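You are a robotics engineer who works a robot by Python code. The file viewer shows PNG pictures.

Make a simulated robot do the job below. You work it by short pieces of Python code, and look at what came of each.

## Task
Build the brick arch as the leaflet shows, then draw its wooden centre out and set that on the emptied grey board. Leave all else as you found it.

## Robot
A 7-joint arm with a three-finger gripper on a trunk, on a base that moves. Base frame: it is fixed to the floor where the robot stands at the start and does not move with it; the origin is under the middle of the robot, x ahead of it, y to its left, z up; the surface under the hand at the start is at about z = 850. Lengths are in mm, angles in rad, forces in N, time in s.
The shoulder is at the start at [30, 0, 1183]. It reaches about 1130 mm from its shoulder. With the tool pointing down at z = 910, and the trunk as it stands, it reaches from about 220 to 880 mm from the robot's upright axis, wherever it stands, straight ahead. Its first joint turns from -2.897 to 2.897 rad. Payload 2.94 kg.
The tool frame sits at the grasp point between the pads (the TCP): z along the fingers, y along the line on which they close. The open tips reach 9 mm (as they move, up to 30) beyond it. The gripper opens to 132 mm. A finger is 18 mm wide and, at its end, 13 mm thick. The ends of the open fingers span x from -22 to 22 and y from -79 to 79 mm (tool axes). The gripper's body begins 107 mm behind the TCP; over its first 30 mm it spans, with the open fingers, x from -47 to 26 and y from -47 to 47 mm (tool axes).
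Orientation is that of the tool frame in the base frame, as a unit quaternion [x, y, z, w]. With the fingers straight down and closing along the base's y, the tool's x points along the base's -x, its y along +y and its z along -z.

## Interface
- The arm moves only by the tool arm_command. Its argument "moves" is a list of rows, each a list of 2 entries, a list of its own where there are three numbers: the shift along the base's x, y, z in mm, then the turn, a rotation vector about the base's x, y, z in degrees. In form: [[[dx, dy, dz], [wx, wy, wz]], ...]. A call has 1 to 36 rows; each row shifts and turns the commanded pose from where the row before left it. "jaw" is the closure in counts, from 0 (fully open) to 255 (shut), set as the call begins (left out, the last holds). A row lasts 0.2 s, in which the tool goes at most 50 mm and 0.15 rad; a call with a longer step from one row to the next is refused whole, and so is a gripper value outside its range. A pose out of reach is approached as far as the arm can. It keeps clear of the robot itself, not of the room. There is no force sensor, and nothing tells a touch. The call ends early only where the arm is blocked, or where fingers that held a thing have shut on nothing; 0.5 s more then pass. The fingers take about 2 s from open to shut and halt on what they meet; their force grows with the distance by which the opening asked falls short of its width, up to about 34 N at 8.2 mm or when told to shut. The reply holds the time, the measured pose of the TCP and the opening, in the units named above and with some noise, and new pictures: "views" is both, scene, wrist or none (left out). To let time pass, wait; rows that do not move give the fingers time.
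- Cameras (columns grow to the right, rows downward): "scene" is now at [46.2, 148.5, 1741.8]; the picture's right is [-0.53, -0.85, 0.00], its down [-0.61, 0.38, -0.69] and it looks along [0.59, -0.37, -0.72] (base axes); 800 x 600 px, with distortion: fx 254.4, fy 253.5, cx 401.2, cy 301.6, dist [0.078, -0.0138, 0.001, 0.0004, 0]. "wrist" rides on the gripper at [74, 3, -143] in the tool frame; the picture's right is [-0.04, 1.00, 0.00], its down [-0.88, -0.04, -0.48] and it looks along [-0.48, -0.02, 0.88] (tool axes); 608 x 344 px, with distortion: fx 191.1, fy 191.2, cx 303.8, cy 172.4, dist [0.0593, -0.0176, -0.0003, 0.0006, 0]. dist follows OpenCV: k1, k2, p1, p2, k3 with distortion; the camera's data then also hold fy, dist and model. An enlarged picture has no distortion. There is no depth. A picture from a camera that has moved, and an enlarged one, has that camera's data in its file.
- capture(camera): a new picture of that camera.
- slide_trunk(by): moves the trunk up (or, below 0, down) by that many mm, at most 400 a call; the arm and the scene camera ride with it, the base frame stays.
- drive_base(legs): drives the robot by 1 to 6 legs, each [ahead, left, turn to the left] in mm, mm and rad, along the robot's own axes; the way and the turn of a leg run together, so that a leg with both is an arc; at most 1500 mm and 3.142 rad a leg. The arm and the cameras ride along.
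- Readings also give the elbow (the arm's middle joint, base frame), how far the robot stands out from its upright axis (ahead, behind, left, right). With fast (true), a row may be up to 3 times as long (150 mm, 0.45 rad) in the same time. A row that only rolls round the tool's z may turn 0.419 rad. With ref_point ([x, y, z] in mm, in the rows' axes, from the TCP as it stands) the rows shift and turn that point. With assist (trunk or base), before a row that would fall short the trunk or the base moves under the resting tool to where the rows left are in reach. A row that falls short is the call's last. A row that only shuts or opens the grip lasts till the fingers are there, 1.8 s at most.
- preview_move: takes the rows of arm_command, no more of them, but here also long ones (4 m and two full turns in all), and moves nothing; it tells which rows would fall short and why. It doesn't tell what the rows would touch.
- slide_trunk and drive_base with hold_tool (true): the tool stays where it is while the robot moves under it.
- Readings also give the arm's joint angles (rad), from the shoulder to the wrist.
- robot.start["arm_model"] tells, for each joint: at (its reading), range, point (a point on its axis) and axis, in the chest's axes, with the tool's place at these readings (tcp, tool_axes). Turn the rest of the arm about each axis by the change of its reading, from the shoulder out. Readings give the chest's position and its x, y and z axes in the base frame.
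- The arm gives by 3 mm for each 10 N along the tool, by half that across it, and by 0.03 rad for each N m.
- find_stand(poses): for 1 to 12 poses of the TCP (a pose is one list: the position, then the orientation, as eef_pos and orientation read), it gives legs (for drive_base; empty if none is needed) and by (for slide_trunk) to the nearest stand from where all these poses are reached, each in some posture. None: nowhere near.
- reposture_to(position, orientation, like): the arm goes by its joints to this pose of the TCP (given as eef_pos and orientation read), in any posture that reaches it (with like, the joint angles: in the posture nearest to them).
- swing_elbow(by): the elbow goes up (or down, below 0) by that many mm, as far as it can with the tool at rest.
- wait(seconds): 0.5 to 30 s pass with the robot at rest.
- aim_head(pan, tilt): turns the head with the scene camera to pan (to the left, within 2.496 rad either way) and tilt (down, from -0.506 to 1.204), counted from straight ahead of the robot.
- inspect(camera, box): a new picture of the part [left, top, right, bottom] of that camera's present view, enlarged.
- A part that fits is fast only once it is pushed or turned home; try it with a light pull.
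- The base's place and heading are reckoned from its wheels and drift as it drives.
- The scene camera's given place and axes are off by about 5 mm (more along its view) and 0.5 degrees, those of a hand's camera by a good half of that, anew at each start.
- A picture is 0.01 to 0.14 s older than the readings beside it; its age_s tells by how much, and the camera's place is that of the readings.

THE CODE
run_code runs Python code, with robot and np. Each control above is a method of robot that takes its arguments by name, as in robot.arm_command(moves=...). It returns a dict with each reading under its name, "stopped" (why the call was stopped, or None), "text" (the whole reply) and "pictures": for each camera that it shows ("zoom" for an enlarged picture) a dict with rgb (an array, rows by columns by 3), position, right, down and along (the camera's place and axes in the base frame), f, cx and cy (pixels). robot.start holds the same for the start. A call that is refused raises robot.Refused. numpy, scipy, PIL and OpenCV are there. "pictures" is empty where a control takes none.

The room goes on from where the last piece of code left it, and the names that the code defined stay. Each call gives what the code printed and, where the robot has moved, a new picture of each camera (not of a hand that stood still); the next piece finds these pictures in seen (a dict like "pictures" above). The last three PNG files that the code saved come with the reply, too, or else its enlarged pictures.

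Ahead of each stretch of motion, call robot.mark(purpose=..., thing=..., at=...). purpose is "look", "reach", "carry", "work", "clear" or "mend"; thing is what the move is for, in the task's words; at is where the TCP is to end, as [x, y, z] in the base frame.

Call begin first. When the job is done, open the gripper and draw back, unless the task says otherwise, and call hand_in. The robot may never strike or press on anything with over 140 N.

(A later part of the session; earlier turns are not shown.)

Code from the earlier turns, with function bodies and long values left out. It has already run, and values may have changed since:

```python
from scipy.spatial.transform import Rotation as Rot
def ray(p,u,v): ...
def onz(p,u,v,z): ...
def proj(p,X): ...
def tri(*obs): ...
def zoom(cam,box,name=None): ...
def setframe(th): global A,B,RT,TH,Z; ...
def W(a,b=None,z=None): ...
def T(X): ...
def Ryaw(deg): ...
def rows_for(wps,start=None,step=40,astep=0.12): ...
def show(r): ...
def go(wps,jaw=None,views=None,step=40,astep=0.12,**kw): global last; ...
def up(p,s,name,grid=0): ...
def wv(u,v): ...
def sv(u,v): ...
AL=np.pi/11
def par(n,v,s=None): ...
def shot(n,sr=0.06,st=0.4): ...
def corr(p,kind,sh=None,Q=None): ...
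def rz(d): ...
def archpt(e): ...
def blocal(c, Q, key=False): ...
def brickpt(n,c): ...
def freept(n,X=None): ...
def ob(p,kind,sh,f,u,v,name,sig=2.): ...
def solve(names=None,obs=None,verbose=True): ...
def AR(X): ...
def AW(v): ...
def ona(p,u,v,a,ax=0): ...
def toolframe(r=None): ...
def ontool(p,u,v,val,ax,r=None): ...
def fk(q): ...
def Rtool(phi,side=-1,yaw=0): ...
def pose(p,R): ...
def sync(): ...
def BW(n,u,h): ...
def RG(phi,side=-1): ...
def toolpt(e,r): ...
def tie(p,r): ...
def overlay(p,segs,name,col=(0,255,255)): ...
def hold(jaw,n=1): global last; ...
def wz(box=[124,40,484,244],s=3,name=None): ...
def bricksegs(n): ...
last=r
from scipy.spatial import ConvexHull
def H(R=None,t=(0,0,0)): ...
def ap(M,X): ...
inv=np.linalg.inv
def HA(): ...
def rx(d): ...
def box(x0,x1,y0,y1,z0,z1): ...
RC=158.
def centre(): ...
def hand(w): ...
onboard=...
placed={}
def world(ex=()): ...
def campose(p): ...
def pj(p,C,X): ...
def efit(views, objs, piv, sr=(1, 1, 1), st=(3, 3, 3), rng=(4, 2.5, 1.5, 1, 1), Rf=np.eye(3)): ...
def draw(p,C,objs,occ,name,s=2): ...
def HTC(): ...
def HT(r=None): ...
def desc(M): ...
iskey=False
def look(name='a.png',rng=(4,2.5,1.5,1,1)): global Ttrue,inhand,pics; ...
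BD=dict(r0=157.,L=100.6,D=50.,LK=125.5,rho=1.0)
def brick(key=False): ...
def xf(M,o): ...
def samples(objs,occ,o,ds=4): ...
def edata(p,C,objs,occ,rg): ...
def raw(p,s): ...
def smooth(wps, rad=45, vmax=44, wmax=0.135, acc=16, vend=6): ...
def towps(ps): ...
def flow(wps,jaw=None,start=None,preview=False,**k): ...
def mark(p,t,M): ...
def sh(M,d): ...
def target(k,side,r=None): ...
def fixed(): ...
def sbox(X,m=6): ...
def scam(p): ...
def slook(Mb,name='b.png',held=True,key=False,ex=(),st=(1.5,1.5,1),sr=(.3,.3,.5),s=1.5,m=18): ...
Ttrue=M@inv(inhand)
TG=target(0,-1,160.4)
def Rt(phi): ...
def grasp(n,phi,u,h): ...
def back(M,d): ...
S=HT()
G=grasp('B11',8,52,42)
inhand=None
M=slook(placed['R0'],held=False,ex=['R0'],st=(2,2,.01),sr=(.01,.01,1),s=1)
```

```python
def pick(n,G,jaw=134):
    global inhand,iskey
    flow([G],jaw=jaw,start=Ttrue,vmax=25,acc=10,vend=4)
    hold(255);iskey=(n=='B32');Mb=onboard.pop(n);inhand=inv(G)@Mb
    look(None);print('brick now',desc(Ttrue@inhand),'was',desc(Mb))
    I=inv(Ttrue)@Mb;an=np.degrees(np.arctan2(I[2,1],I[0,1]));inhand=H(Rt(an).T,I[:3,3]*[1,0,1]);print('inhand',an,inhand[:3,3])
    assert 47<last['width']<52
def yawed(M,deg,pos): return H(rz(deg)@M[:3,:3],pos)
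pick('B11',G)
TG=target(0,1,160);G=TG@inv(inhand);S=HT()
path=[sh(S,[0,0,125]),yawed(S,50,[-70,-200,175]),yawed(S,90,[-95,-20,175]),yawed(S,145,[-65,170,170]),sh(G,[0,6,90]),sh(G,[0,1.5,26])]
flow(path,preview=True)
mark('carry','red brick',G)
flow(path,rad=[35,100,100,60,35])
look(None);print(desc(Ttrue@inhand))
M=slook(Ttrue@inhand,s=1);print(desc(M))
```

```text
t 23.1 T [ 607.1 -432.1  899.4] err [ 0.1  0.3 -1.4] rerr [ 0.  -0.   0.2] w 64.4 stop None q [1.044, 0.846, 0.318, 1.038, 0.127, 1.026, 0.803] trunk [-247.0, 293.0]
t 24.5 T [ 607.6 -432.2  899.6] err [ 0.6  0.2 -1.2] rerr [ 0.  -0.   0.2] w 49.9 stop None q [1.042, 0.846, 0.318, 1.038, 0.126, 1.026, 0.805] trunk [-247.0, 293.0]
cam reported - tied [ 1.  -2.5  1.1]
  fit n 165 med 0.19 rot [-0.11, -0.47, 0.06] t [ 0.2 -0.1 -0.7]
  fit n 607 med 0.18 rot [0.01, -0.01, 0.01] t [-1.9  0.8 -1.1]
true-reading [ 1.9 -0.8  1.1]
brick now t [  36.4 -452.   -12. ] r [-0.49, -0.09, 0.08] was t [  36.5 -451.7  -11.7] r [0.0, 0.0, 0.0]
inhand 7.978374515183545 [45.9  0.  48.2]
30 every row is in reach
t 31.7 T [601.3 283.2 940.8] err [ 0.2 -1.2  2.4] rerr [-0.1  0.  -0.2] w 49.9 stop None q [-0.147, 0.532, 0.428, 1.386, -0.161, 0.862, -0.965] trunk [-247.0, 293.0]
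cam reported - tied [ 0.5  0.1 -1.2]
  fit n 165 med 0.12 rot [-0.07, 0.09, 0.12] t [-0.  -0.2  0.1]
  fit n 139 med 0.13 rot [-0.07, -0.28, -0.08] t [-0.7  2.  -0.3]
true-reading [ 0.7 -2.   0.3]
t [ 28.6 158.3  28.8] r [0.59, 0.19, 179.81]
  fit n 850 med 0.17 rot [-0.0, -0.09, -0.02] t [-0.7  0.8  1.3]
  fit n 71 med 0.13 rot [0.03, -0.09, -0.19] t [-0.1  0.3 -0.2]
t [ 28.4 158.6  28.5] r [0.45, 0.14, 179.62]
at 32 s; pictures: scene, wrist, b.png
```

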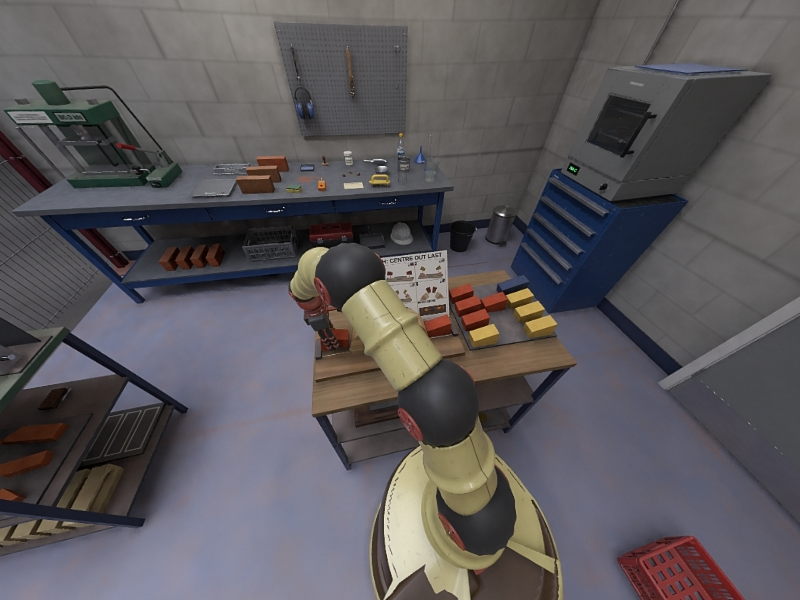

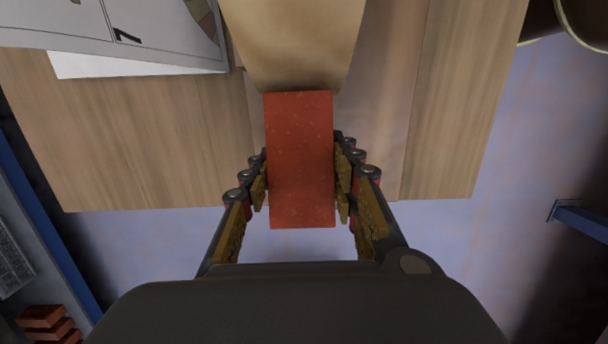

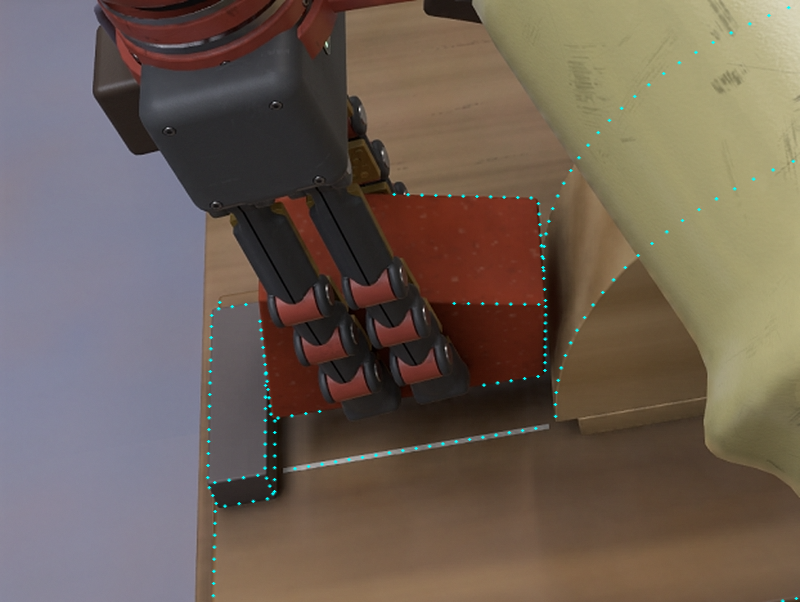

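```python
AMID=28.4
Ttrue=M@inv(inhand)
TG=target(0,1,160.0);G=TG@inv(inhand)
flow([sh(G,[0,.8,14]),sh(G,[0,0,-.4])],start=Ttrue,rad=5,vmax=12,acc=5,vend=2)
look(None);print(desc(Ttrue@inhand))
M=slook(Ttrue@inhand,s=1);print(desc(M))
```

```text
t 32.9 T [601.9 284.4 912.7] err [ 1.2 -0.2  0.7] rerr [0.1 0.4 0.2] w 49.9 stop None q [-0.148, 0.569, 0.443, 1.372, -0.166, 0.824, -0.962] trunk [-247.0, 293.0]
cam reported - tied [-1.1  0.8 -0.2]
  fit n 164 med 0.11 rot [-0.02, -0.15, 0.03] t [-0.3 -0.   0.1]
  fit n 139 med 0.19 rot [-0.03, -0.32, 0.1] t [-0.3  2.1 -0.9]
true-reading [ 0.3 -2.1  0.9]
t [ 29.1 159.8   0.8] r [-0.79, 0.24, -179.84]
  fit n 856 med 0.17 rot [-0.01, -0.11, -0.02] t [-0.5  0.7  1.1]
  fit n 72 med 0.12 rot [-0.07, -0.08, 0.01] t [-0.1  0.1 -0.2]
t [ 29.  159.9   0.6] r [-0.66, 0.13, -179.83]
at 33 s; pictures: scene, wrist, b.png
```

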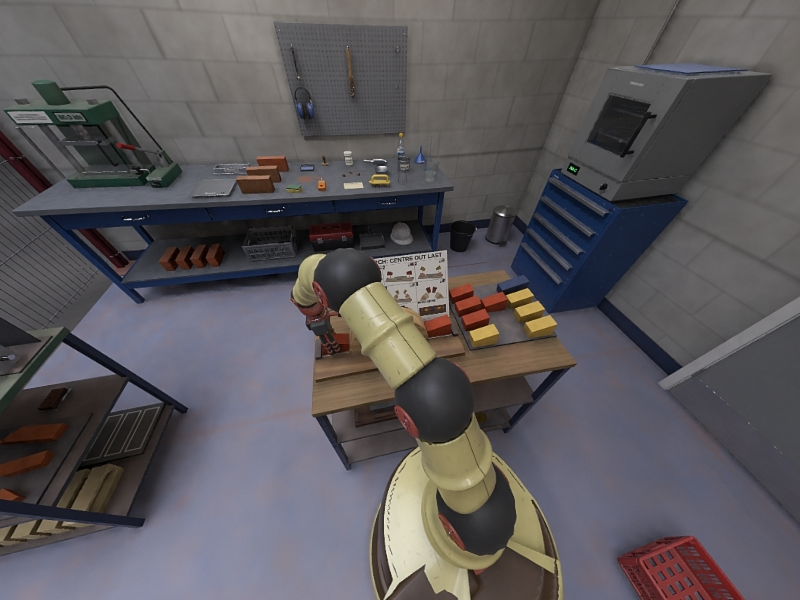

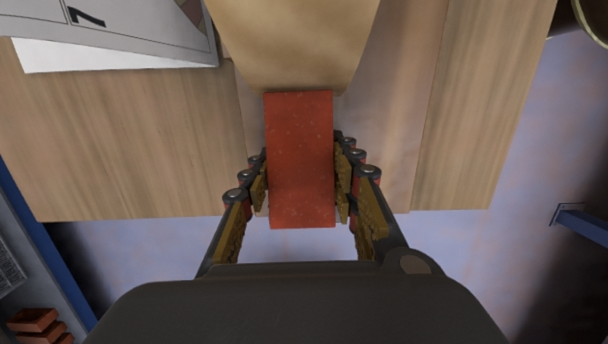

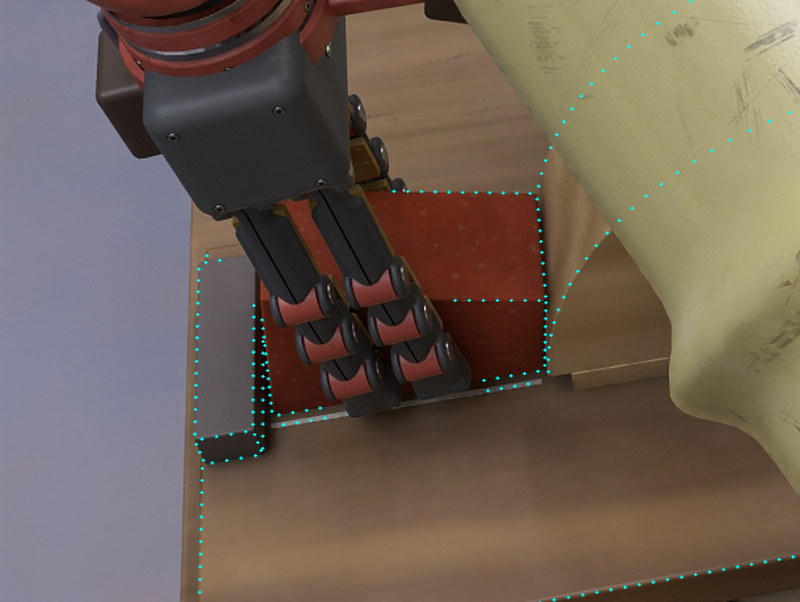

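```python
def gr(n,phi):
    f=np.radians(phi);return grasp(n,phi,50.6+13*np.sin(f),8+30*np.cos(f)+22*np.sin(f))
def via(tilt,yaw,pos): return H(rz(yaw)@Rt(tilt),pos)
placed['L0']=H(rz(180),[29,159.9,0])
S=HT();mark('clear','red brick',sh(S,[0,0,80]))
hold(132)
G=gr('B00',18);mark('reach','yellow brick',G)
flow([sh(S,[0,0,110]),via(8,145,[-65,170,165]),via(10,90,[-90,0,165]),via(14,35,[-80,-200,165]),sh(G,[0,0,120]),sh(G,[0,0,66])],rad=[35,60,100,100,40])
inhand=None;look(None);print(desc(Ttrue),desc(G))
M=slook(placed['L0'],held=False,ex=['L0'],st=(2,2,.01),sr=(.01,.01,1),s=1);print(desc(M));placed['L0']=M
```

```text
t 33.8 T [601.5 284.2 912.1] err [ 0.8 -0.5  0.1] rerr [-0.1  0.3  0.2] w 63.4 stop None q [-0.148, 0.571, 0.445, 1.372, -0.169, 0.824, -0.96] trunk [-247.0, 293.0]
t 40.7 T [ 528.3 -313.1  968. ] err [ 0.9  0.4 -0.7] rerr [-0.2  0.3  0.1] w 63.4 stop None q [1.03, 0.501, 0.426, 1.403, 0.276, 1.028, 0.719] trunk [-247.0, 293.0]
cam reported - tied [-0.2 -0.  -1.2]
  fit n 884 med 0.22 rot [0.13, -0.14, 0.05] t [-0.6  0.2  0.5]
true-reading [ 0.6 -0.2 -0.5]
t [ -44.  -384.1   96.6] r [-117.57, -117.56, -17.79] t [ -45.5 -384.3   31.7] r [-117.56, -117.56, -18.62]
  fit n 1029 med 0.21 rot [0.04, -0.17, 0.0] t [-0.7  0.8  1.3]
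  fit n 124 med 0.07 rot [-0.0, 0.0, 0.19] t [ 0.6 -0.1  0. ]
t [ 29.7 159.8   0. ] r [-0.0, -0.0, -179.81]
at 41 s; pictures: scene, wrist, b.png
```

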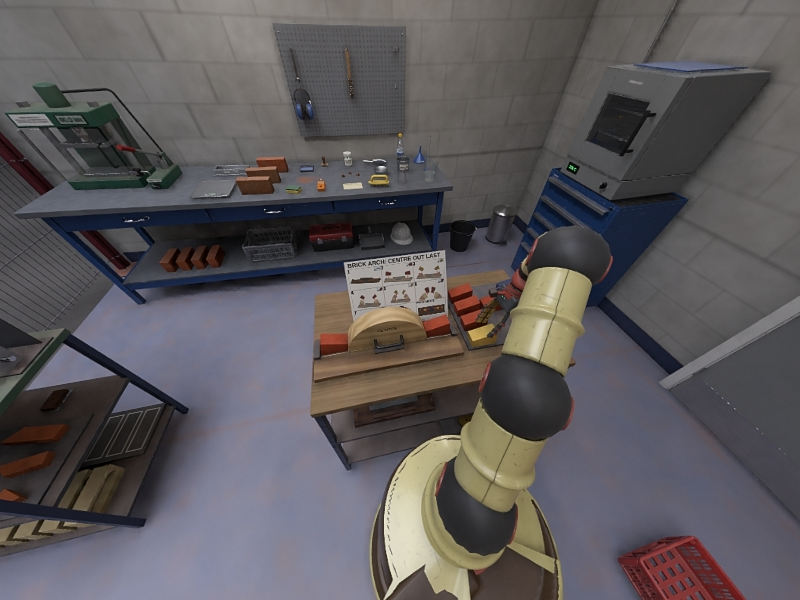

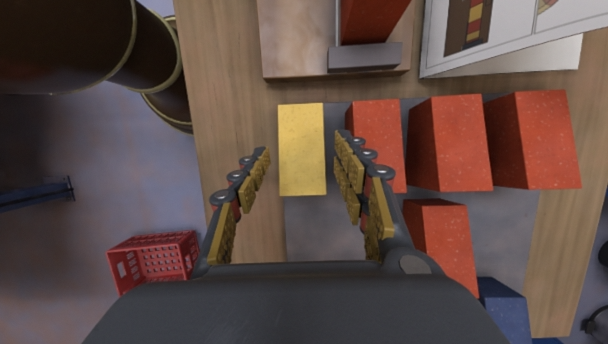

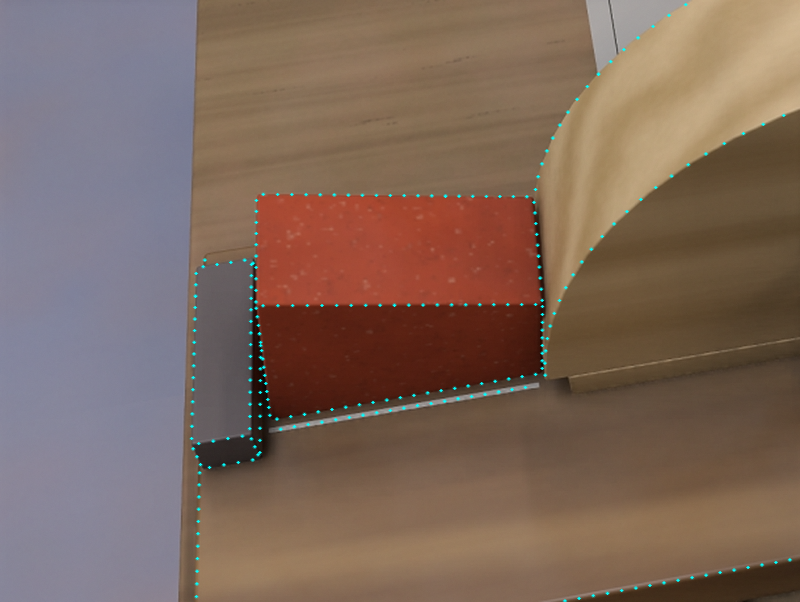

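```python
AMID=28.5
def nxt(k,side,gap=.3):
    M0=placed[('L' if side>0 else 'R')+str(k-1)];o=ap(M0,[0,BD['r0']-(BD['r0']+50)*np.cos(AL),(BD['r0']+50)*np.sin(AL)])
    R=target(k,side)[:3,:3];u=R@[0,-1,0];ax=R@[0,-np.cos(AL/2),np.sin(AL/2)]
    o=o+u*(RC+gap-o@ax)/(u@ax);o[0]=AMID;return H(R,o)
def off(TG,rad,nor): return TG@H(None,[0,-rad,nor])@inv(inhand)
def rel(M): d=inv(TG)@M;print('  vs target: a %.1f out %.1f up %.1f'%(d[0,3],-d[1,3],d[2,3]),'rot',np.degrees(Rot.from_matrix(d[:3,:3]).as_rotvec()).round(2).tolist())
def check(name='b.png'):
    global Ttrue,M
    look(None);rel(Ttrue@inhand);M=slook(Ttrue@inhand,name,s=1,key=iskey);rel(M)
pick('B00',G)
TG=nxt(1,-1);G=TG@inv(inhand);S=HT();print(desc(TG),desc(target(1,-1)))
mark('carry','yellow brick',G)
flow([sh(S,[0,0,128]),sh(G,[0,-8,68]),off(TG,4,15)],rad=35)
check()
```

```text
t 42.1 T [ 525.6 -313.   903.3] err [-1.3  0.2  0.2] rerr [ 0.1  0.1 -0.2] w 63.4 stop None q [1.037, 0.576, 0.469, 1.384, 0.311, 0.934, 0.675] trunk [-247.0, 293.0]
t 43.5 T [ 526.  -313.3  903.5] err [-0.9 -0.   0.4] rerr [ 0.2  0.1 -0.3] w 50.0 stop None q [1.035, 0.578, 0.469, 1.382, 0.309, 0.937, 0.677] trunk [-247.0, 293.0]
cam reported - tied [ 0.3 -1.4  0.5]
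  fit n 166 med 0.13 rot [0.08, 1.18, -0.25] t [-0.3 -0.2  1.7]
  fit n 419 med 0.2 rot [0.22, -0.1, -0.03] t [-1.7  0.4 -0.3]
true-reading [ 1.7 -0.4  0.3]
brick now t [ -45.5 -328.8  -11. ] r [1.32, 0.07, 0.0] was t [ -45.5 -329.7  -11.7] r [0.0, 0.0, 0.0]
inhand 18.138404811221378 [38.2 -0.  59.3]
t [  28.5 -153.6   44.8] r [-16.36, 0.0, 0.0] t [  28.5 -153.4   45.1] r [-16.36, 0.0, 0.0]
t 46.4 T [ 602.3 -122.9  988.1] err [ 0.8 -0.5 -1.3] rerr [ 0.  -0.   0.2] w 49.7 stop None q [0.592, 0.33, 0.468, 1.552, 0.047, 0.794, 1.293] trunk [-247.0, 293.0]
cam reported - tied [-0.6 -0.1  1.2]
  fit n 166 med 0.18 rot [0.05, 1.0, -0.21] t [-0.1 -0.2  0.4]
  fit n 191 med 0.12 rot [0.12, -0.09, 0.08] t [-0.7 -1.6 -0.5]
true-reading [0.7 1.6 0.5]
  vs target: a 0.9 out 2.2 up 14.9 rot [0.92, 0.03, 0.37]
  fit n 999 med 0.18 rot [0.08, -0.16, -0.02] t [-1.1  0.7  1.7]
  fit n 100 med 0.19 rot [-0.3, 0.08, 0.44] t [ 0.3 -0.3  0.7]
  vs target: a 0.9 out 2.8 up 15.2 rot [0.62, -0.01, 0.82]
at 46 s; pictures: scene, wrist, b.png
```

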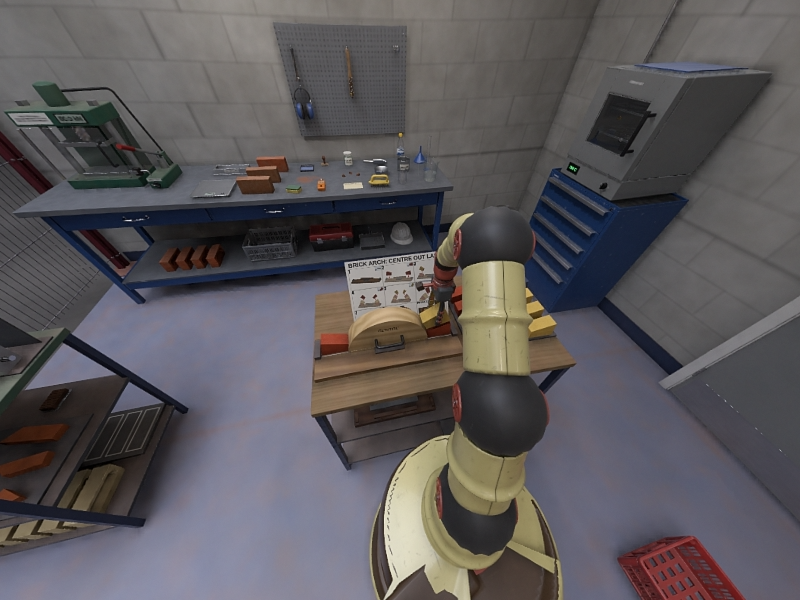

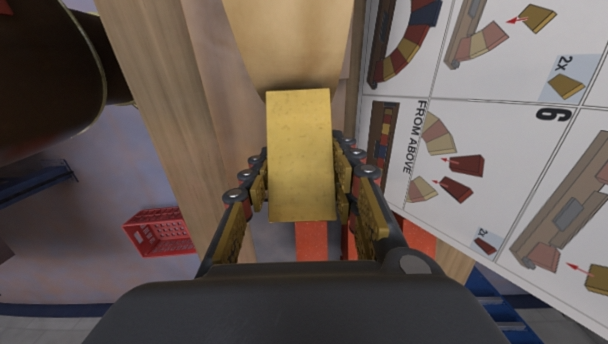

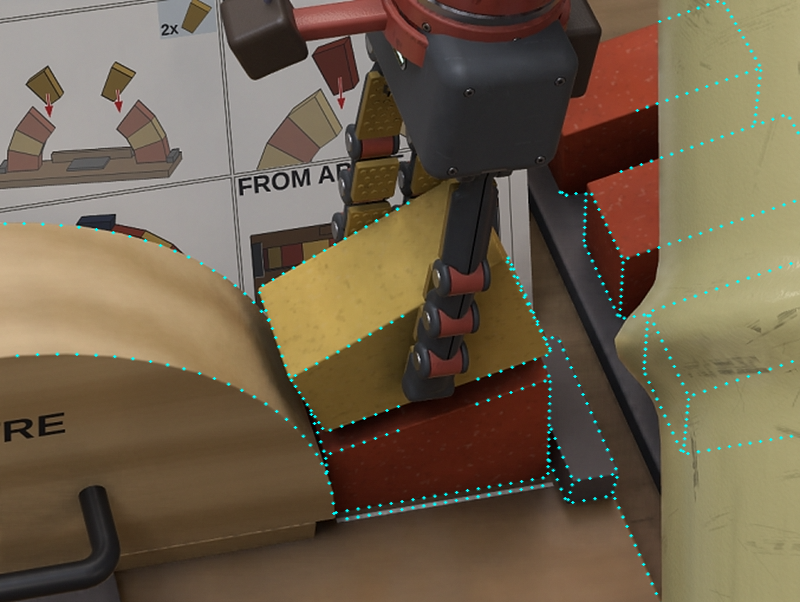

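```python
true0=H(Rt(18.14).T,[38.2,0,59.3]);fit0=inhand.copy()
def look(name=None,rng=(4,2.5,1.5,1,1),raw=False):
    global inhand,Ttrue,pics,fit0
    pics=[zoom('wrist',[60,0,548,276]),zoom('wrist',[170,20,440,172]),zoom('wrist',[170,120,440,272])]
    hd=hand(last['width']);Tm=HT();occ=list(hd)
    if inhand is not None:
        f0=inhand if raw else fit0
        d=efit([(p,HTC(),hd) for p in pics],[xf(f0,brick(iskey))],[0,0,10],sr=(.3,.7,.3),st=(2,2,1),rng=(4,2,1,1))
        if raw: fit0=d@f0;inhand=fit0
        else: inhand=d@true0
        occ.append(xf(inhand,brick(iskey)))
    oc=[xf(Tm,o) for o in occ]
    d=efit([(p,Tm@HTC(),oc) for p in pics],world(),Tm[:3,3],sr=(.2,.2,.2),st=(2,2,2),rng=rng)
    Ttrue=inv(d)@Tm
    if name: draw(pics[0],Ttrue@HTC(),world()+[xf(Ttrue,o) for o in occ],[],name)
def pick(n,G,jaw=134):
    global inhand,iskey,true0
    flow([G],jaw=jaw,start=Ttrue,vmax=25,acc=10,vend=4)
    hold(255);iskey=(n=='B32');Mb=onboard.pop(n);inhand=inv(G)@Mb
    look(raw=True);print('brick now',desc(Ttrue@inhand),'was',desc(Mb))
    I=inv(Ttrue)@Mb;an=np.degrees(np.arctan2(I[2,1],I[0,1]));true0=inhand=H(Rt(an).T,I[:3,3]*[1,0,1]);print('inhand',an,inhand[:3,3])
    assert 47<last['width']<52
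def setdown(rad=0,nor=-.5):
    Ts=Ttrue.copy();Ts[:3,3]+=.5*(M[:3,3]-(Ttrue@inhand)[:3,3])
    flow([off(TG,rad+.6,5),off(TG,rad,nor)],start=Ts,rad=3,vmax=8,acc=4,vend=1.5)
look();rel(Ttrue@inhand);M=Ttrue@inhand
setdown();check()
```

```text
fit n 166 med 0.19 rot [-0.01, 0.08, -0.03] t [-0.  0.  0.]
  fit n 186 med 0.12 rot [0.03, -0.07, 0.08] t [-0.7 -1.8 -0.5]
  vs target: a 1.3 out 2.5 up 14.6 rot [0.08, -0.0, 0.18]
t 47.4 T [ 600.  -122.8  974.7] err [-0.8  1.9  1.8] rerr [-0.   0.1  0.2] w 49.7 stop None q [0.593, 0.344, 0.48, 1.552, 0.042, 0.771, 1.293] trunk [-247.0, 293.0]
  fit n 166 med 0.18 rot [-0.03, 0.09, -0.01] t [-0.1 -0.  -0.1]
  fit n 214 med 0.13 rot [0.05, -0.07, 0.1] t [-1.   0.4 -0.7]
  vs target: a -0.7 out 0.9 up 1.4 rot [-0.02, 0.05, 0.16]
  fit n 946 med 0.18 rot [0.06, -0.17, -0.02] t [-1.2  0.8  1.9]
  fit n 98 med 0.09 rot [-0.03, 0.07, 0.42] t [-0.  -0.5 -0.1]
  vs target: a -1.1 out 1.4 up 1.2 rot [-0.05, -0.0, 0.58]
at 47 s; pictures: scene, wrist, b.png
```

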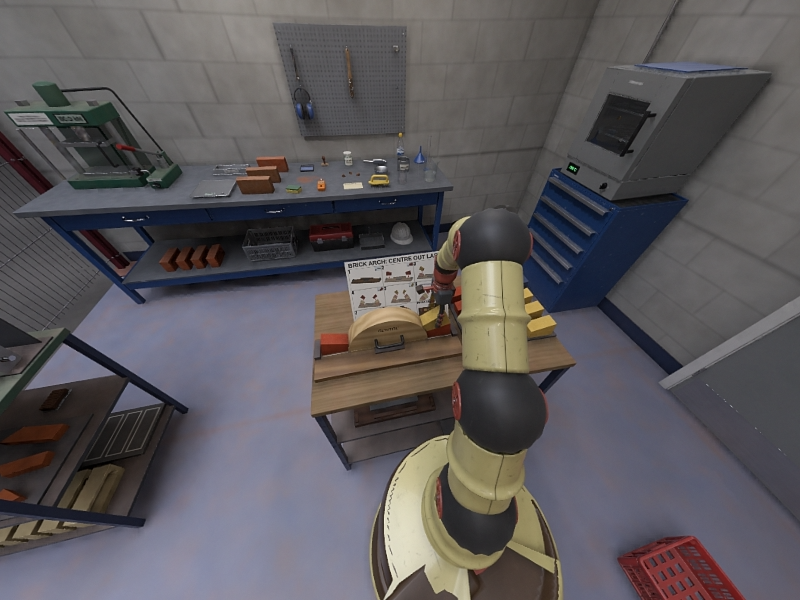

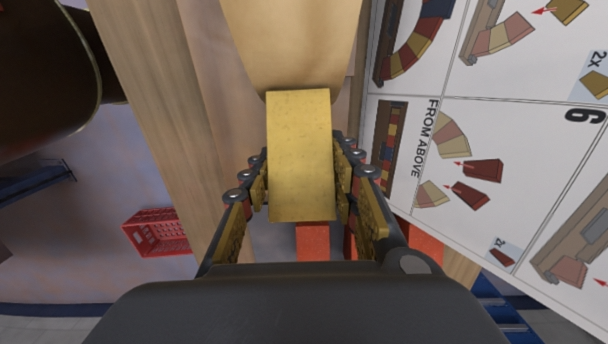

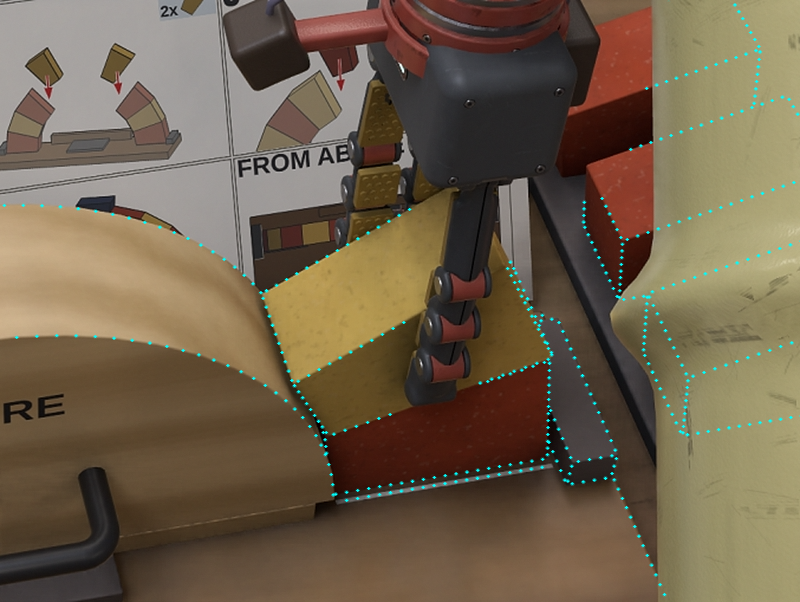

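```python
def release(n,what):
    global inhand,S
    placed[n]=TG@H(None,(inv(TG)@M)[:3,3]);S=HT();mark('clear',what,sh(S,[0,0,80]));hold(132);inhand=None
def after(n,name='b.png'):
    global M
    M=slook(placed[n],name,held=False,ex=[n],st=(1.5,1.5,1.5),sr=(.3,.1,.5),s=1,key=n=='K');rel(M);placed[n]=M
release('R1','yellow brick')
G=gr('B02',18);mark('reach','yellow brick',G)
flow([sh(S,[0,0,95]),sh(G,[0,0,125]),sh(G,[0,0,66])],rad=[30,45])
look();print(desc(Ttrue),desc(G))
after('R1')
```

```text
t 48.6 T [ 599.5 -122.7  973.5] err [-1.3  2.   0.6] rerr [ 0.  -0.2  0.2] w 63.1 stop None q [0.593, 0.342, 0.483, 1.557, 0.044, 0.757, 1.292] trunk [-247.0, 293.0]
t 52.3 T [ 528.7 -561.3  969.1] err [ 1.3 -3.8  0.4] rerr [-0.4  0.3 -0.3] w 63.1 stop None q [1.265, 1.035, 0.154, 0.754, 0.185, 1.443, 0.613] trunk [-247.0, 293.0]
  fit n 700 med 0.13 rot [-0.08, -0.06, -0.12] t [-1.3 -0.4 -0.2]
t [ -42.9 -631.8   98.3] r [-117.9, -117.4, -17.96] t [ -45.5 -628.3   31.7] r [-117.56, -117.56, -18.62]
  fit n 1335 med 0.19 rot [0.02, -0.1, -0.04] t [-0.9  0.8  1.5]
  fit n 153 med 0.11 rot [0.01, 0.03, 0.52] t [ 0.6 -0.1 -0.2]
  vs target: a -0.9 out 1.5 up 1.0 rot [0.01, -0.12, 0.51]
at 52 s; pictures: scene, wrist, b.png
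```

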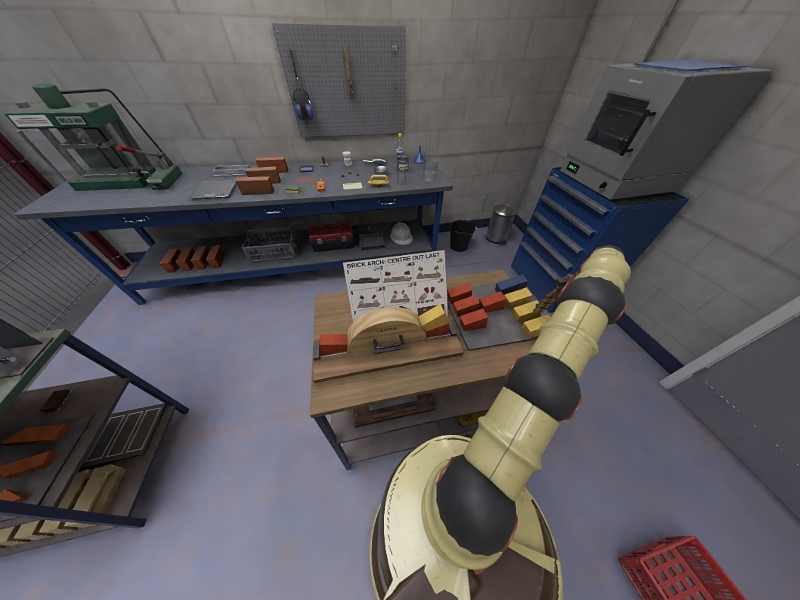

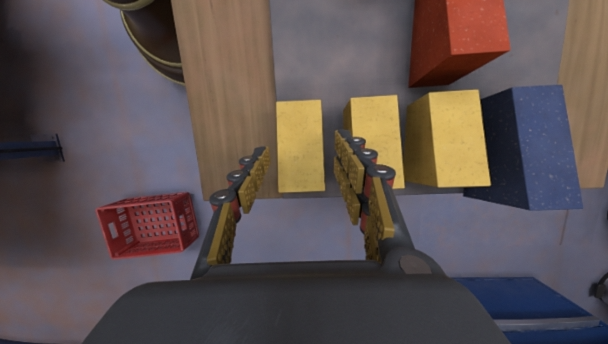

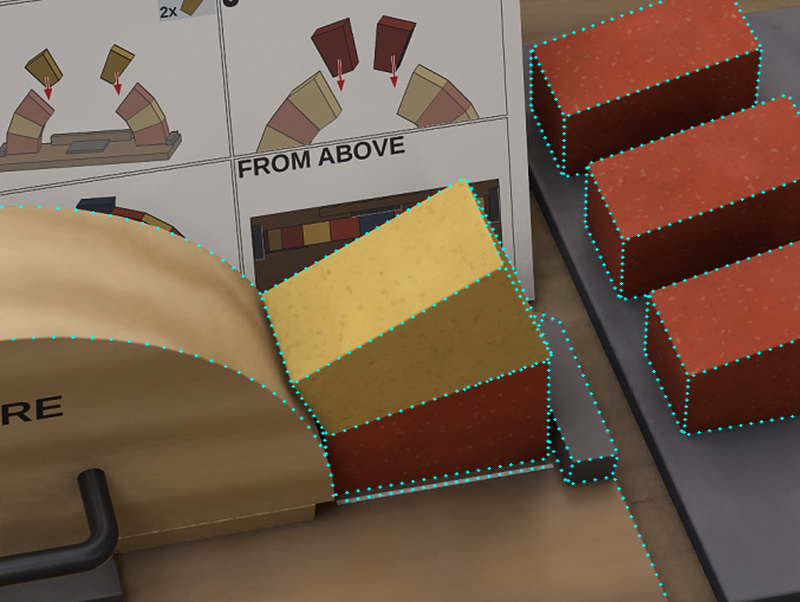

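```python
pick('B02',G)
TG=nxt(1,1)@H(None,[0,0,.7]);G=TG@inv(inhand);S=HT()
mark('carry','yellow brick',G)
flow([sh(S,[-2,0,110]),via(14,15,[-85,-380,165]),via(10,55,[-100,-190,175]),via(8,95,[-100,-20,185]),via(4,150,[-70,160,185]),sh(G,[0,8,62]),off(TG,5,15)],rad=[40,100,100,100,60,30])
check()
```

```text
t 53.8 T [ 525.8 -555.   901.9] err [-0.2  2.8 -0.5] rerr [0.2 0.1 0.1] w 63.1 stop None q [1.267, 1.084, 0.195, 0.764, 0.197, 1.353, 0.588] trunk [-247.0, 293.0]
t 55.3 T [ 525.7 -555.1  902.2] err [-0.3  2.8 -0.2] rerr [ 0.3 -0.   0.1] w 49.5 stop None q [1.269, 1.084, 0.194, 0.763, 0.199, 1.353, 0.586] trunk [-247.0, 293.0]
  fit n 166 med 0.18 rot [-0.01, 0.49, -0.03] t [-2.3 -0.2 -0.4]
  fit n 239 med 0.12 rot [-0.06, 0.02, 0.13] t [-1.2  0.1 -0.2]
brick now t [ -45.9 -573.3  -11.6] r [0.75, -0.13, -0.15] was t [ -45.5 -573.7  -11.7] r [0.0, 0.0, 0.0]
inhand 18.25521551389406 [36.2  0.  57.3]
t 63.0 T [601.3 261.5 987.8] err [-0.3 -1.2 -0.6] rerr [ 0.3  0.3 -0. ] w 49.5 stop None q [-0.073, 0.419, 0.429, 1.449, -0.031, 0.855, -1.124] trunk [-247.0, 293.0]
  fit n 165 med 0.13 rot [-0.01, 0.08, -0.01] t [-0.   0.  -0.2]
  fit n 143 med 0.18 rot [0.03, -0.23, 0.06] t [-0.1  2.8 -1.5]
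  vs target: a 0.7 out 1.6 up 17.1 rot [-0.16, -0.49, -0.23]
  fit n 987 med 0.22 rot [-0.07, -0.1, -0.06] t [-0.6  1.1  1. ]
  fit n 90 med 0.24 rot [-0.0, -0.07, 0.06] t [-0.1  0.4 -0.7]
  vs target: a 0.7 out 1.8 up 16.4 rot [-0.16, -0.44, -0.15]
at 63 s; pictures: scene, wrist, b.png
```

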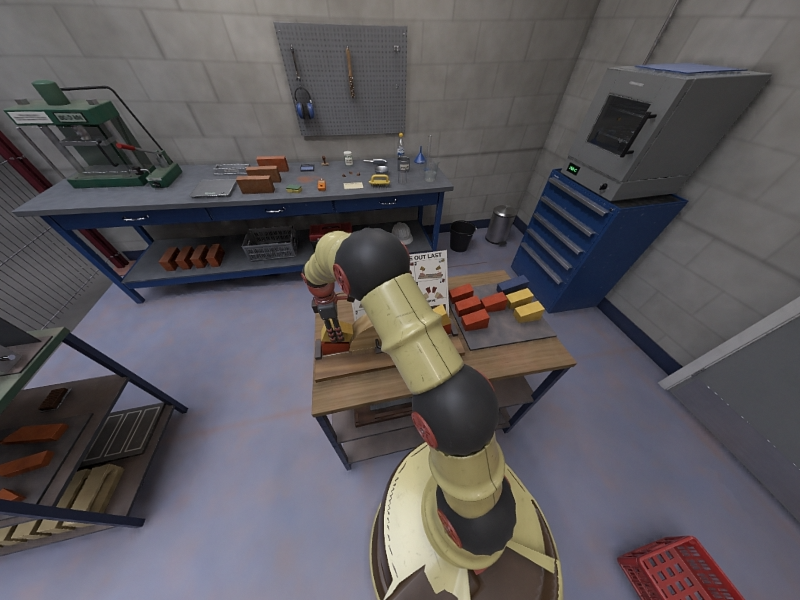

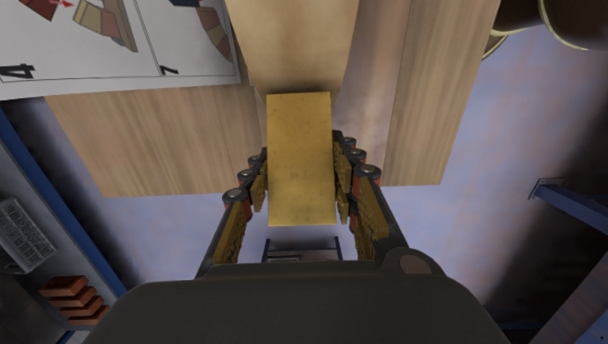

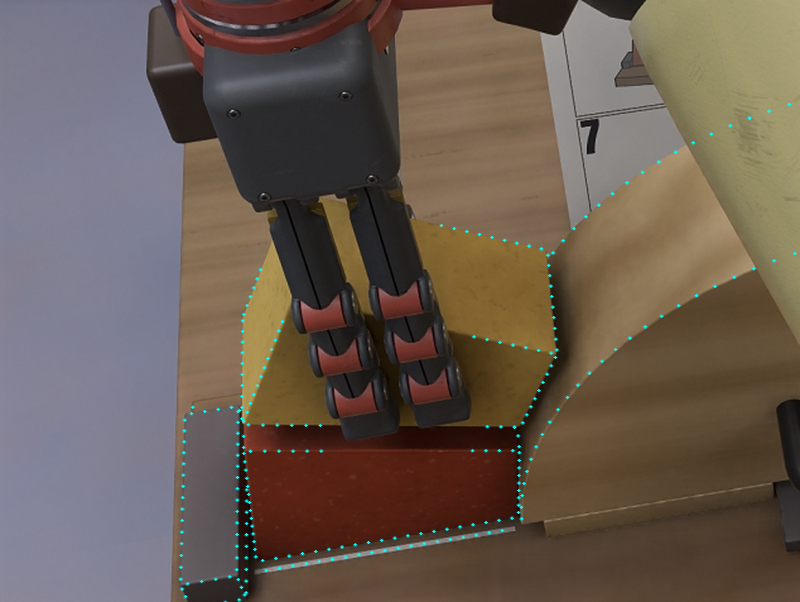

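```python
setdown(-.2,-.3);check()
```

```text
t 64.0 T [600.9 266.3 972.1] err [-0.6  1.6  1.3] rerr [-0.3  0.1 -0.1] w 49.5 stop None q [-0.082, 0.436, 0.442, 1.443, -0.042, 0.827, -1.11] trunk [-247.0, 293.0]
  fit n 164 med 0.13 rot [-0.02, -0.05, 0.02] t [-0.1  0.  -0.1]
  fit n 138 med 0.14 rot [0.03, -0.13, -0.02] t [-0.   3.1 -1.9]
  vs target: a 0.8 out 1.4 up 1.3 rot [0.12, -0.01, -0.09]
  fit n 927 med 0.21 rot [-0.06, -0.12, -0.07] t [-0.5  0.8  1.1]
  fit n 87 med 0.2 rot [-0.01, -0.05, 0.07] t [ 0.5 -0.3 -0.5]
  vs target: a 0.2 out 0.9 up 0.9 rot [0.13, 0.02, -0.02]
at 64 s; pictures: scene, wrist, b.png
```

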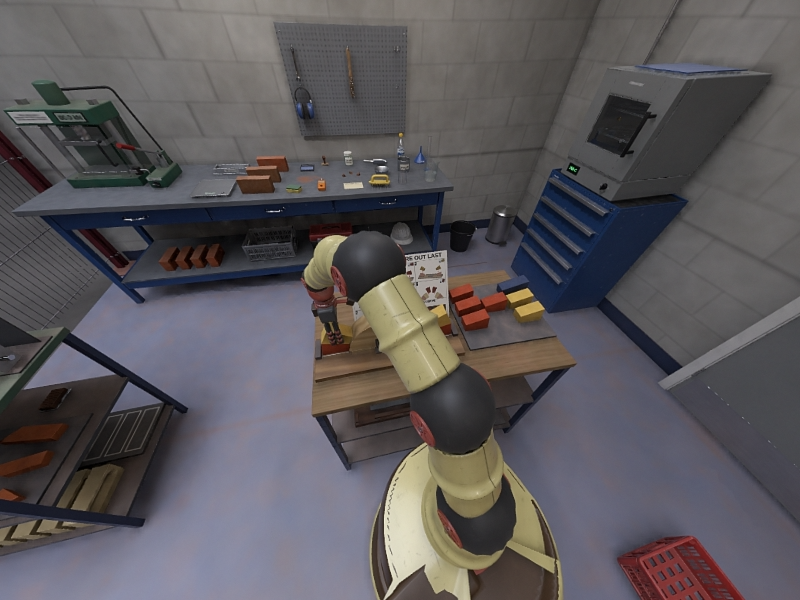

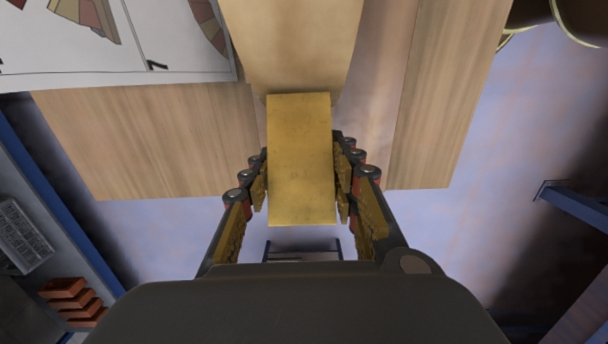

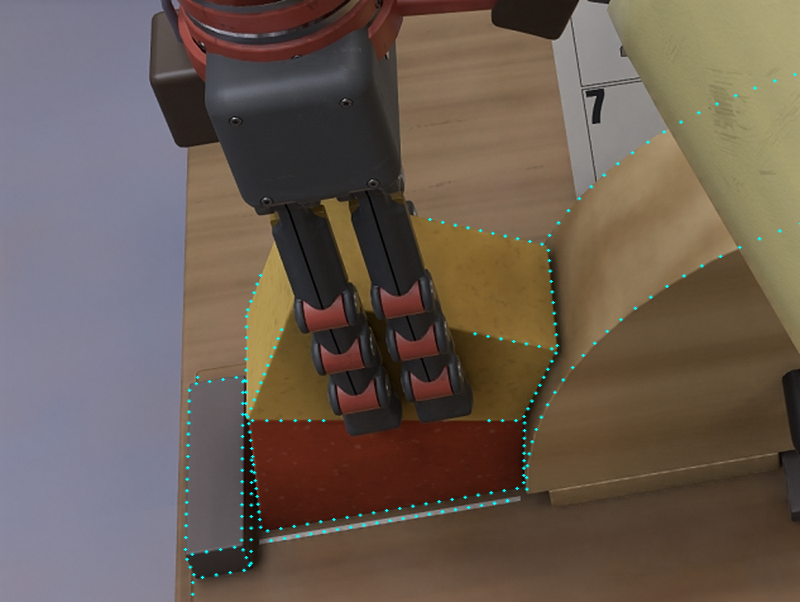

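```python
release('L1','yellow brick')
G=gr('B10',30);mark('reach','red brick',G)
flow([sh(S,[0,0,105]),via(4,145,[-65,150,205]),via(10,90,[-75,-20,210]),via(20,35,[-40,-220,205]),sh(G,[0,0,125]),sh(G,[0,0,66])],rad=[35,60,100,100,40])
look();print(desc(Ttrue),desc(G))
after('L1')
```

```text
t 65.0 T [600.9 265.5 972.1] err [-0.5  0.9  1.3] rerr [-0.2 -0.3  0. ] w 63.2 stop None q [-0.086, 0.436, 0.443, 1.445, -0.049, 0.819, -1.101] trunk [-247.0, 293.0]
t 72.1 T [ 610.7 -315.2  969.7] err [ 1.3  0.8 -0.6] rerr [-0.1 -0.2  0.2] w 63.2 stop None q [1.019, 0.775, 0.307, 1.107, 0.419, 1.312, 0.712] trunk [-247.0, 293.0]
  fit n 950 med 0.25 rot [0.17, -0.11, 0.06] t [-0.5  1.   0.4]
t [  38.3 -387.1   98.3] r [-110.39, -110.78, -29.39] t [  36.5 -386.8   33.3] r [-110.4, -110.4, -29.58]
  fit n 1172 med 0.22 rot [-0.01, -0.1, -0.03] t [-0.7  0.8  1.2]
  fit n 158 med 0.12 rot [-0.02, 0.01, 0.11] t [ 0.5  0.1 -0.8]
  vs target: a -0.4 out 0.7 up 0.1 rot [0.02, -0.04, 0.1]
at 72 s; pictures: scene, wrist, b.png
```

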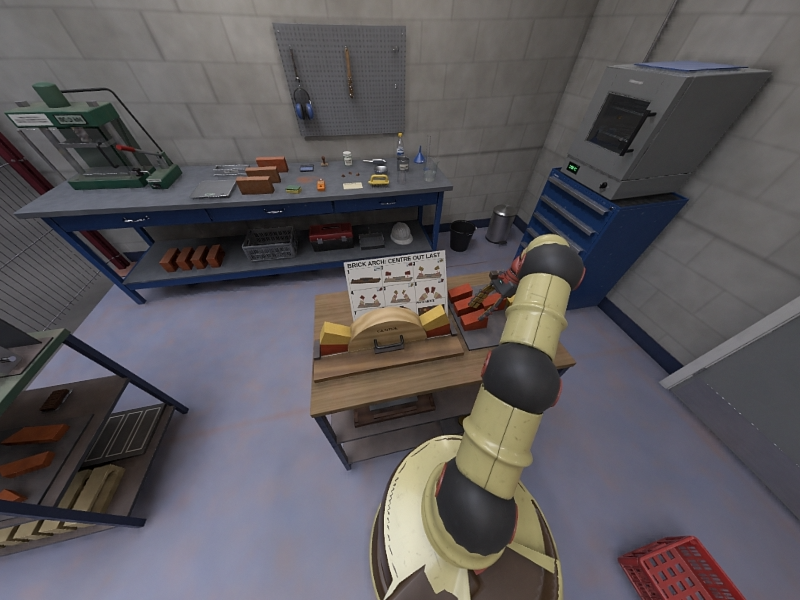

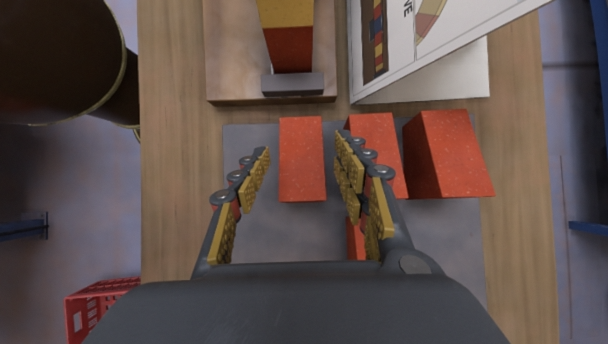

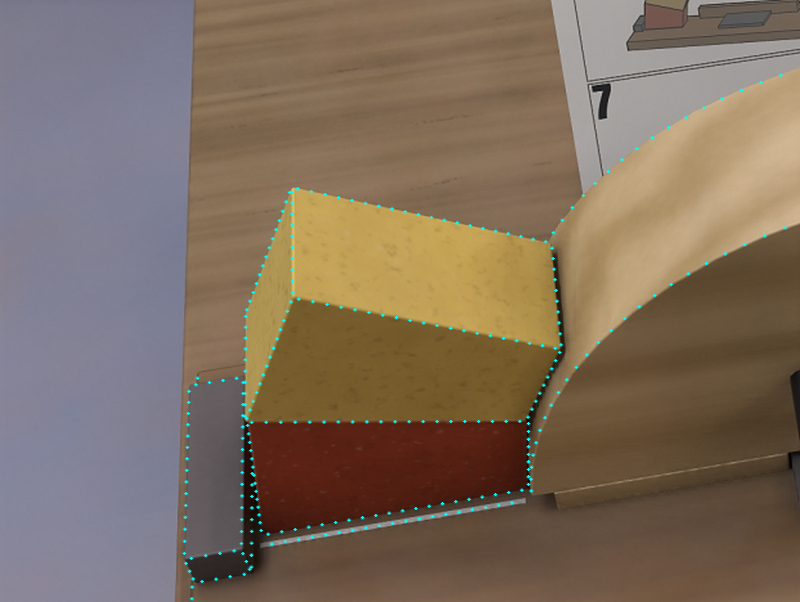

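```python
BD['r0']=159.8
def surf(o,ds=8):
    V=o['V'];h=ConvexHull(V);pts=[V]
    if len(V)<12:
        for s in h.simplices:
            for i in range(3):
                a,b=V[s[i]],V[s[(i+1)%3]];pts.append(np.linspace(a,b,max(2,int(np.linalg.norm(a-b)/ds))))
    return np.concatenate(pts),h.equations
def body(w):
    h=w/2
    return dict(f2=box(-23,23,h,h+23,-110,30),f1=box(-10,10,-h-23,-h,-110,30),palm=box(-47,28,-48,48,-175,-104),side=box(-70,-47,-25,25,-175,-104),cam=box(55,100,-20,22,-180,-132),wrist=box(-55,55,-55,55,-320,-175))
def clearance(path,ex=(),extra=None,held=None,w=None,**k):
    mv=body(w or last['width'])
    if held is not None: mv['held']=held
    elif inhand is not None: mv['brick']=xf(inhand,brick(iskey))
    fx=fixed();wd=dict(plank=fx[0],stopL=fx[1],stopR=fx[2],handle=fx[3],leaf=fx[-1],centre=centre(),table=box(-200,330,-700,300,-60,-11.7),**{n:xf(M,brick(n in('B32','K'))) for n,M in list(onboard.items())+list(placed.items())})
    wd={n:surf(o) for n,o in {**wd,**(extra or {})}.items() if n not in ex};mv={n:surf(o) for n,o in mv.items()};out=[]
    for X in smooth([k.pop('S0',HT())]+list(path),**k):
        out.append(min((min((ap(X,pm)@ew[:,:3].T+ew[:,3]).max(1).min(),(ap(inv(X),pw)@em[:,:3].T+em[:,3]).max(1).min()),a,b) for a,(pm,em) in mv.items() for b,(pw,ew) in wd.items()))
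    s='';pv=None
    for d,a,b in out: s+=(f' {a}/{b}:' if (a,b)!=pv else ',')+f'{d:.0f}';pv=(a,b)
    print('clear',s);return min(o[0] for o in out)
def safe(path,lim=3.5,jaw=None,**k):
    assert clearance(path,**k)>lim,'too close'
    return flow(path,jaw=jaw,**k)
pick('B10',G)
TG=nxt(2,-1);G=TG@inv(inhand);S=HT()
mark('carry','red brick',G)
safe([sh(S,[-2,0,70]),via(22,0,[30,-365,215]),sh(G,[0,-12,72]),off(TG,7,14)],rad=[30,60,35])
check()
```

```text
t 73.6 T [ 606.8 -314.7  905.2] err [-2.1  0.2  0.5] rerr [-0.   0.2 -0.3] w 63.2 stop None q [1.023, 0.848, 0.339, 1.086, 0.431, 1.239, 0.682] trunk [-247.0, 293.0]
t 74.8 T [ 607.4 -316.1  905.6] err [-1.6 -1.2  0.9] rerr [ 0.   0.3 -0.4] w 49.6 stop None q [1.023, 0.85, 0.337, 1.084, 0.431, 1.243, 0.684] trunk [-247.0, 293.0]
  fit n 166 med 0.18 rot [-0.02, 0.22, -0.02] t [-0.  -0.3  1.9]
  fit n 450 med 0.3 rot [0.12, -0.01, -0.1] t [-2.   0.9  0.1]
brick now t [  36.2 -329.6  -11.8] r [0.3, 0.16, -0.24] was t [  36.5 -329.7  -11.7] r [0.0, 0.0, 0.0]
inhand 30.080337133485923 [27.1  0.  69. ]
clear  f2/B20:11,12,18,46 brick/R0:67 brick/R1:58,28,17,34,40 brick/centre:20,9
t 77.9 T [ 601.5  -83.6 1043.4] err [-0.   2.2  0. ] rerr [0.3 0.1 0.2] w 49.6 stop None q [0.496, 0.251, 0.435, 1.576, -0.051, 0.869, 1.454] trunk [-247.0, 293.0]
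  fit n 167 med 0.12 rot [0.05, 0.11, -0.05] t [-0.2  0.1  0.2]
  fit n 207 med 0.12 rot [0.06, -0.07, -0.06] t [-1.5 -1.5  0.8]
  vs target: a 1.1 out 3.2 up 15.5 rot [0.38, 0.0, 0.4]
  fit n 1202 med 0.22 rot [0.01, -0.08, -0.04] t [-0.9  0.9  1.6]
  fit n 101 med 0.13 rot [-0.06, -0.06, 0.19] t [ 0.6 -1.9  0. ]
  vs target: a 1.7 out 4.8 up 14.4 rot [0.31, -0.15, 0.52]
at 78 s; pictures: scene, wrist, b.png
```

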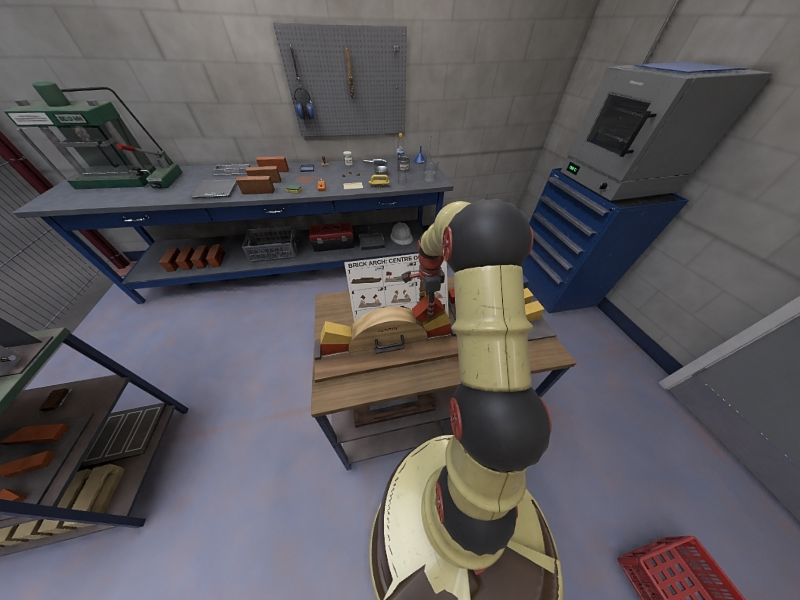

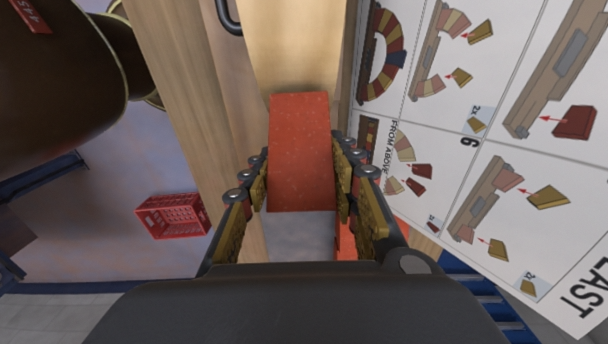

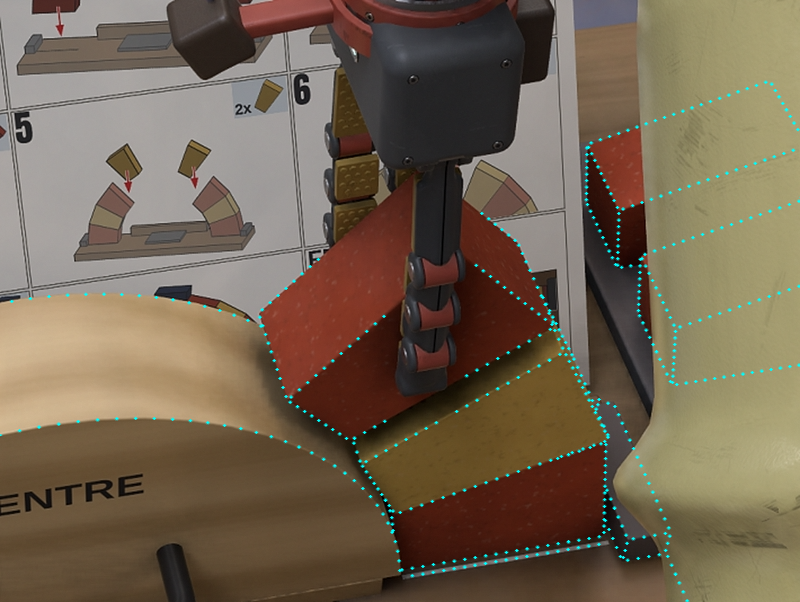

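```python
def setdown(rad=0,nor=-.5):
    Ts=Ttrue.copy();Ts[:3,3]+=np.array([.3,.9,.6])*(M[:3,3]-(Ttrue@inhand)[:3,3])
    flow([off(TG,rad+.8,5),off(TG,rad,nor)],start=Ts,rad=3,vmax=8,acc=4,vend=1.5)
setdown(0,-.3);check()
```

```text
t 78.9 T [ 599.4  -87.8 1028. ] err [-0.4 -0.5 -0.6] rerr [-0.1 -0.1 -0.1] w 49.6 stop None q [0.499, 0.258, 0.452, 1.587, -0.063, 0.833, 1.468] trunk [-247.0, 293.0]
  fit n 168 med 0.13 rot [0.06, 0.26, -0.07] t [-0.1  0.1  0.2]
  fit n 215 med 0.12 rot [0.04, -0.15, -0.01] t [-1.9 -1.5  0.2]
  vs target: a -0.1 out -1.1 up 0.4 rot [0.04, 0.03, -0.11]
  fit n 1165 med 0.22 rot [-0.06, -0.04, -0.05] t [-0.8  1.   1.3]
  fit n 81 med 0.13 rot [-0.01, 0.0, 0.08] t [ 0.2 -1.8  0. ]
  vs target: a 0.1 out 0.4 up -0.5 rot [0.02, -0.01, -0.04]
at 79 s; pictures: scene, wrist, b.png
```

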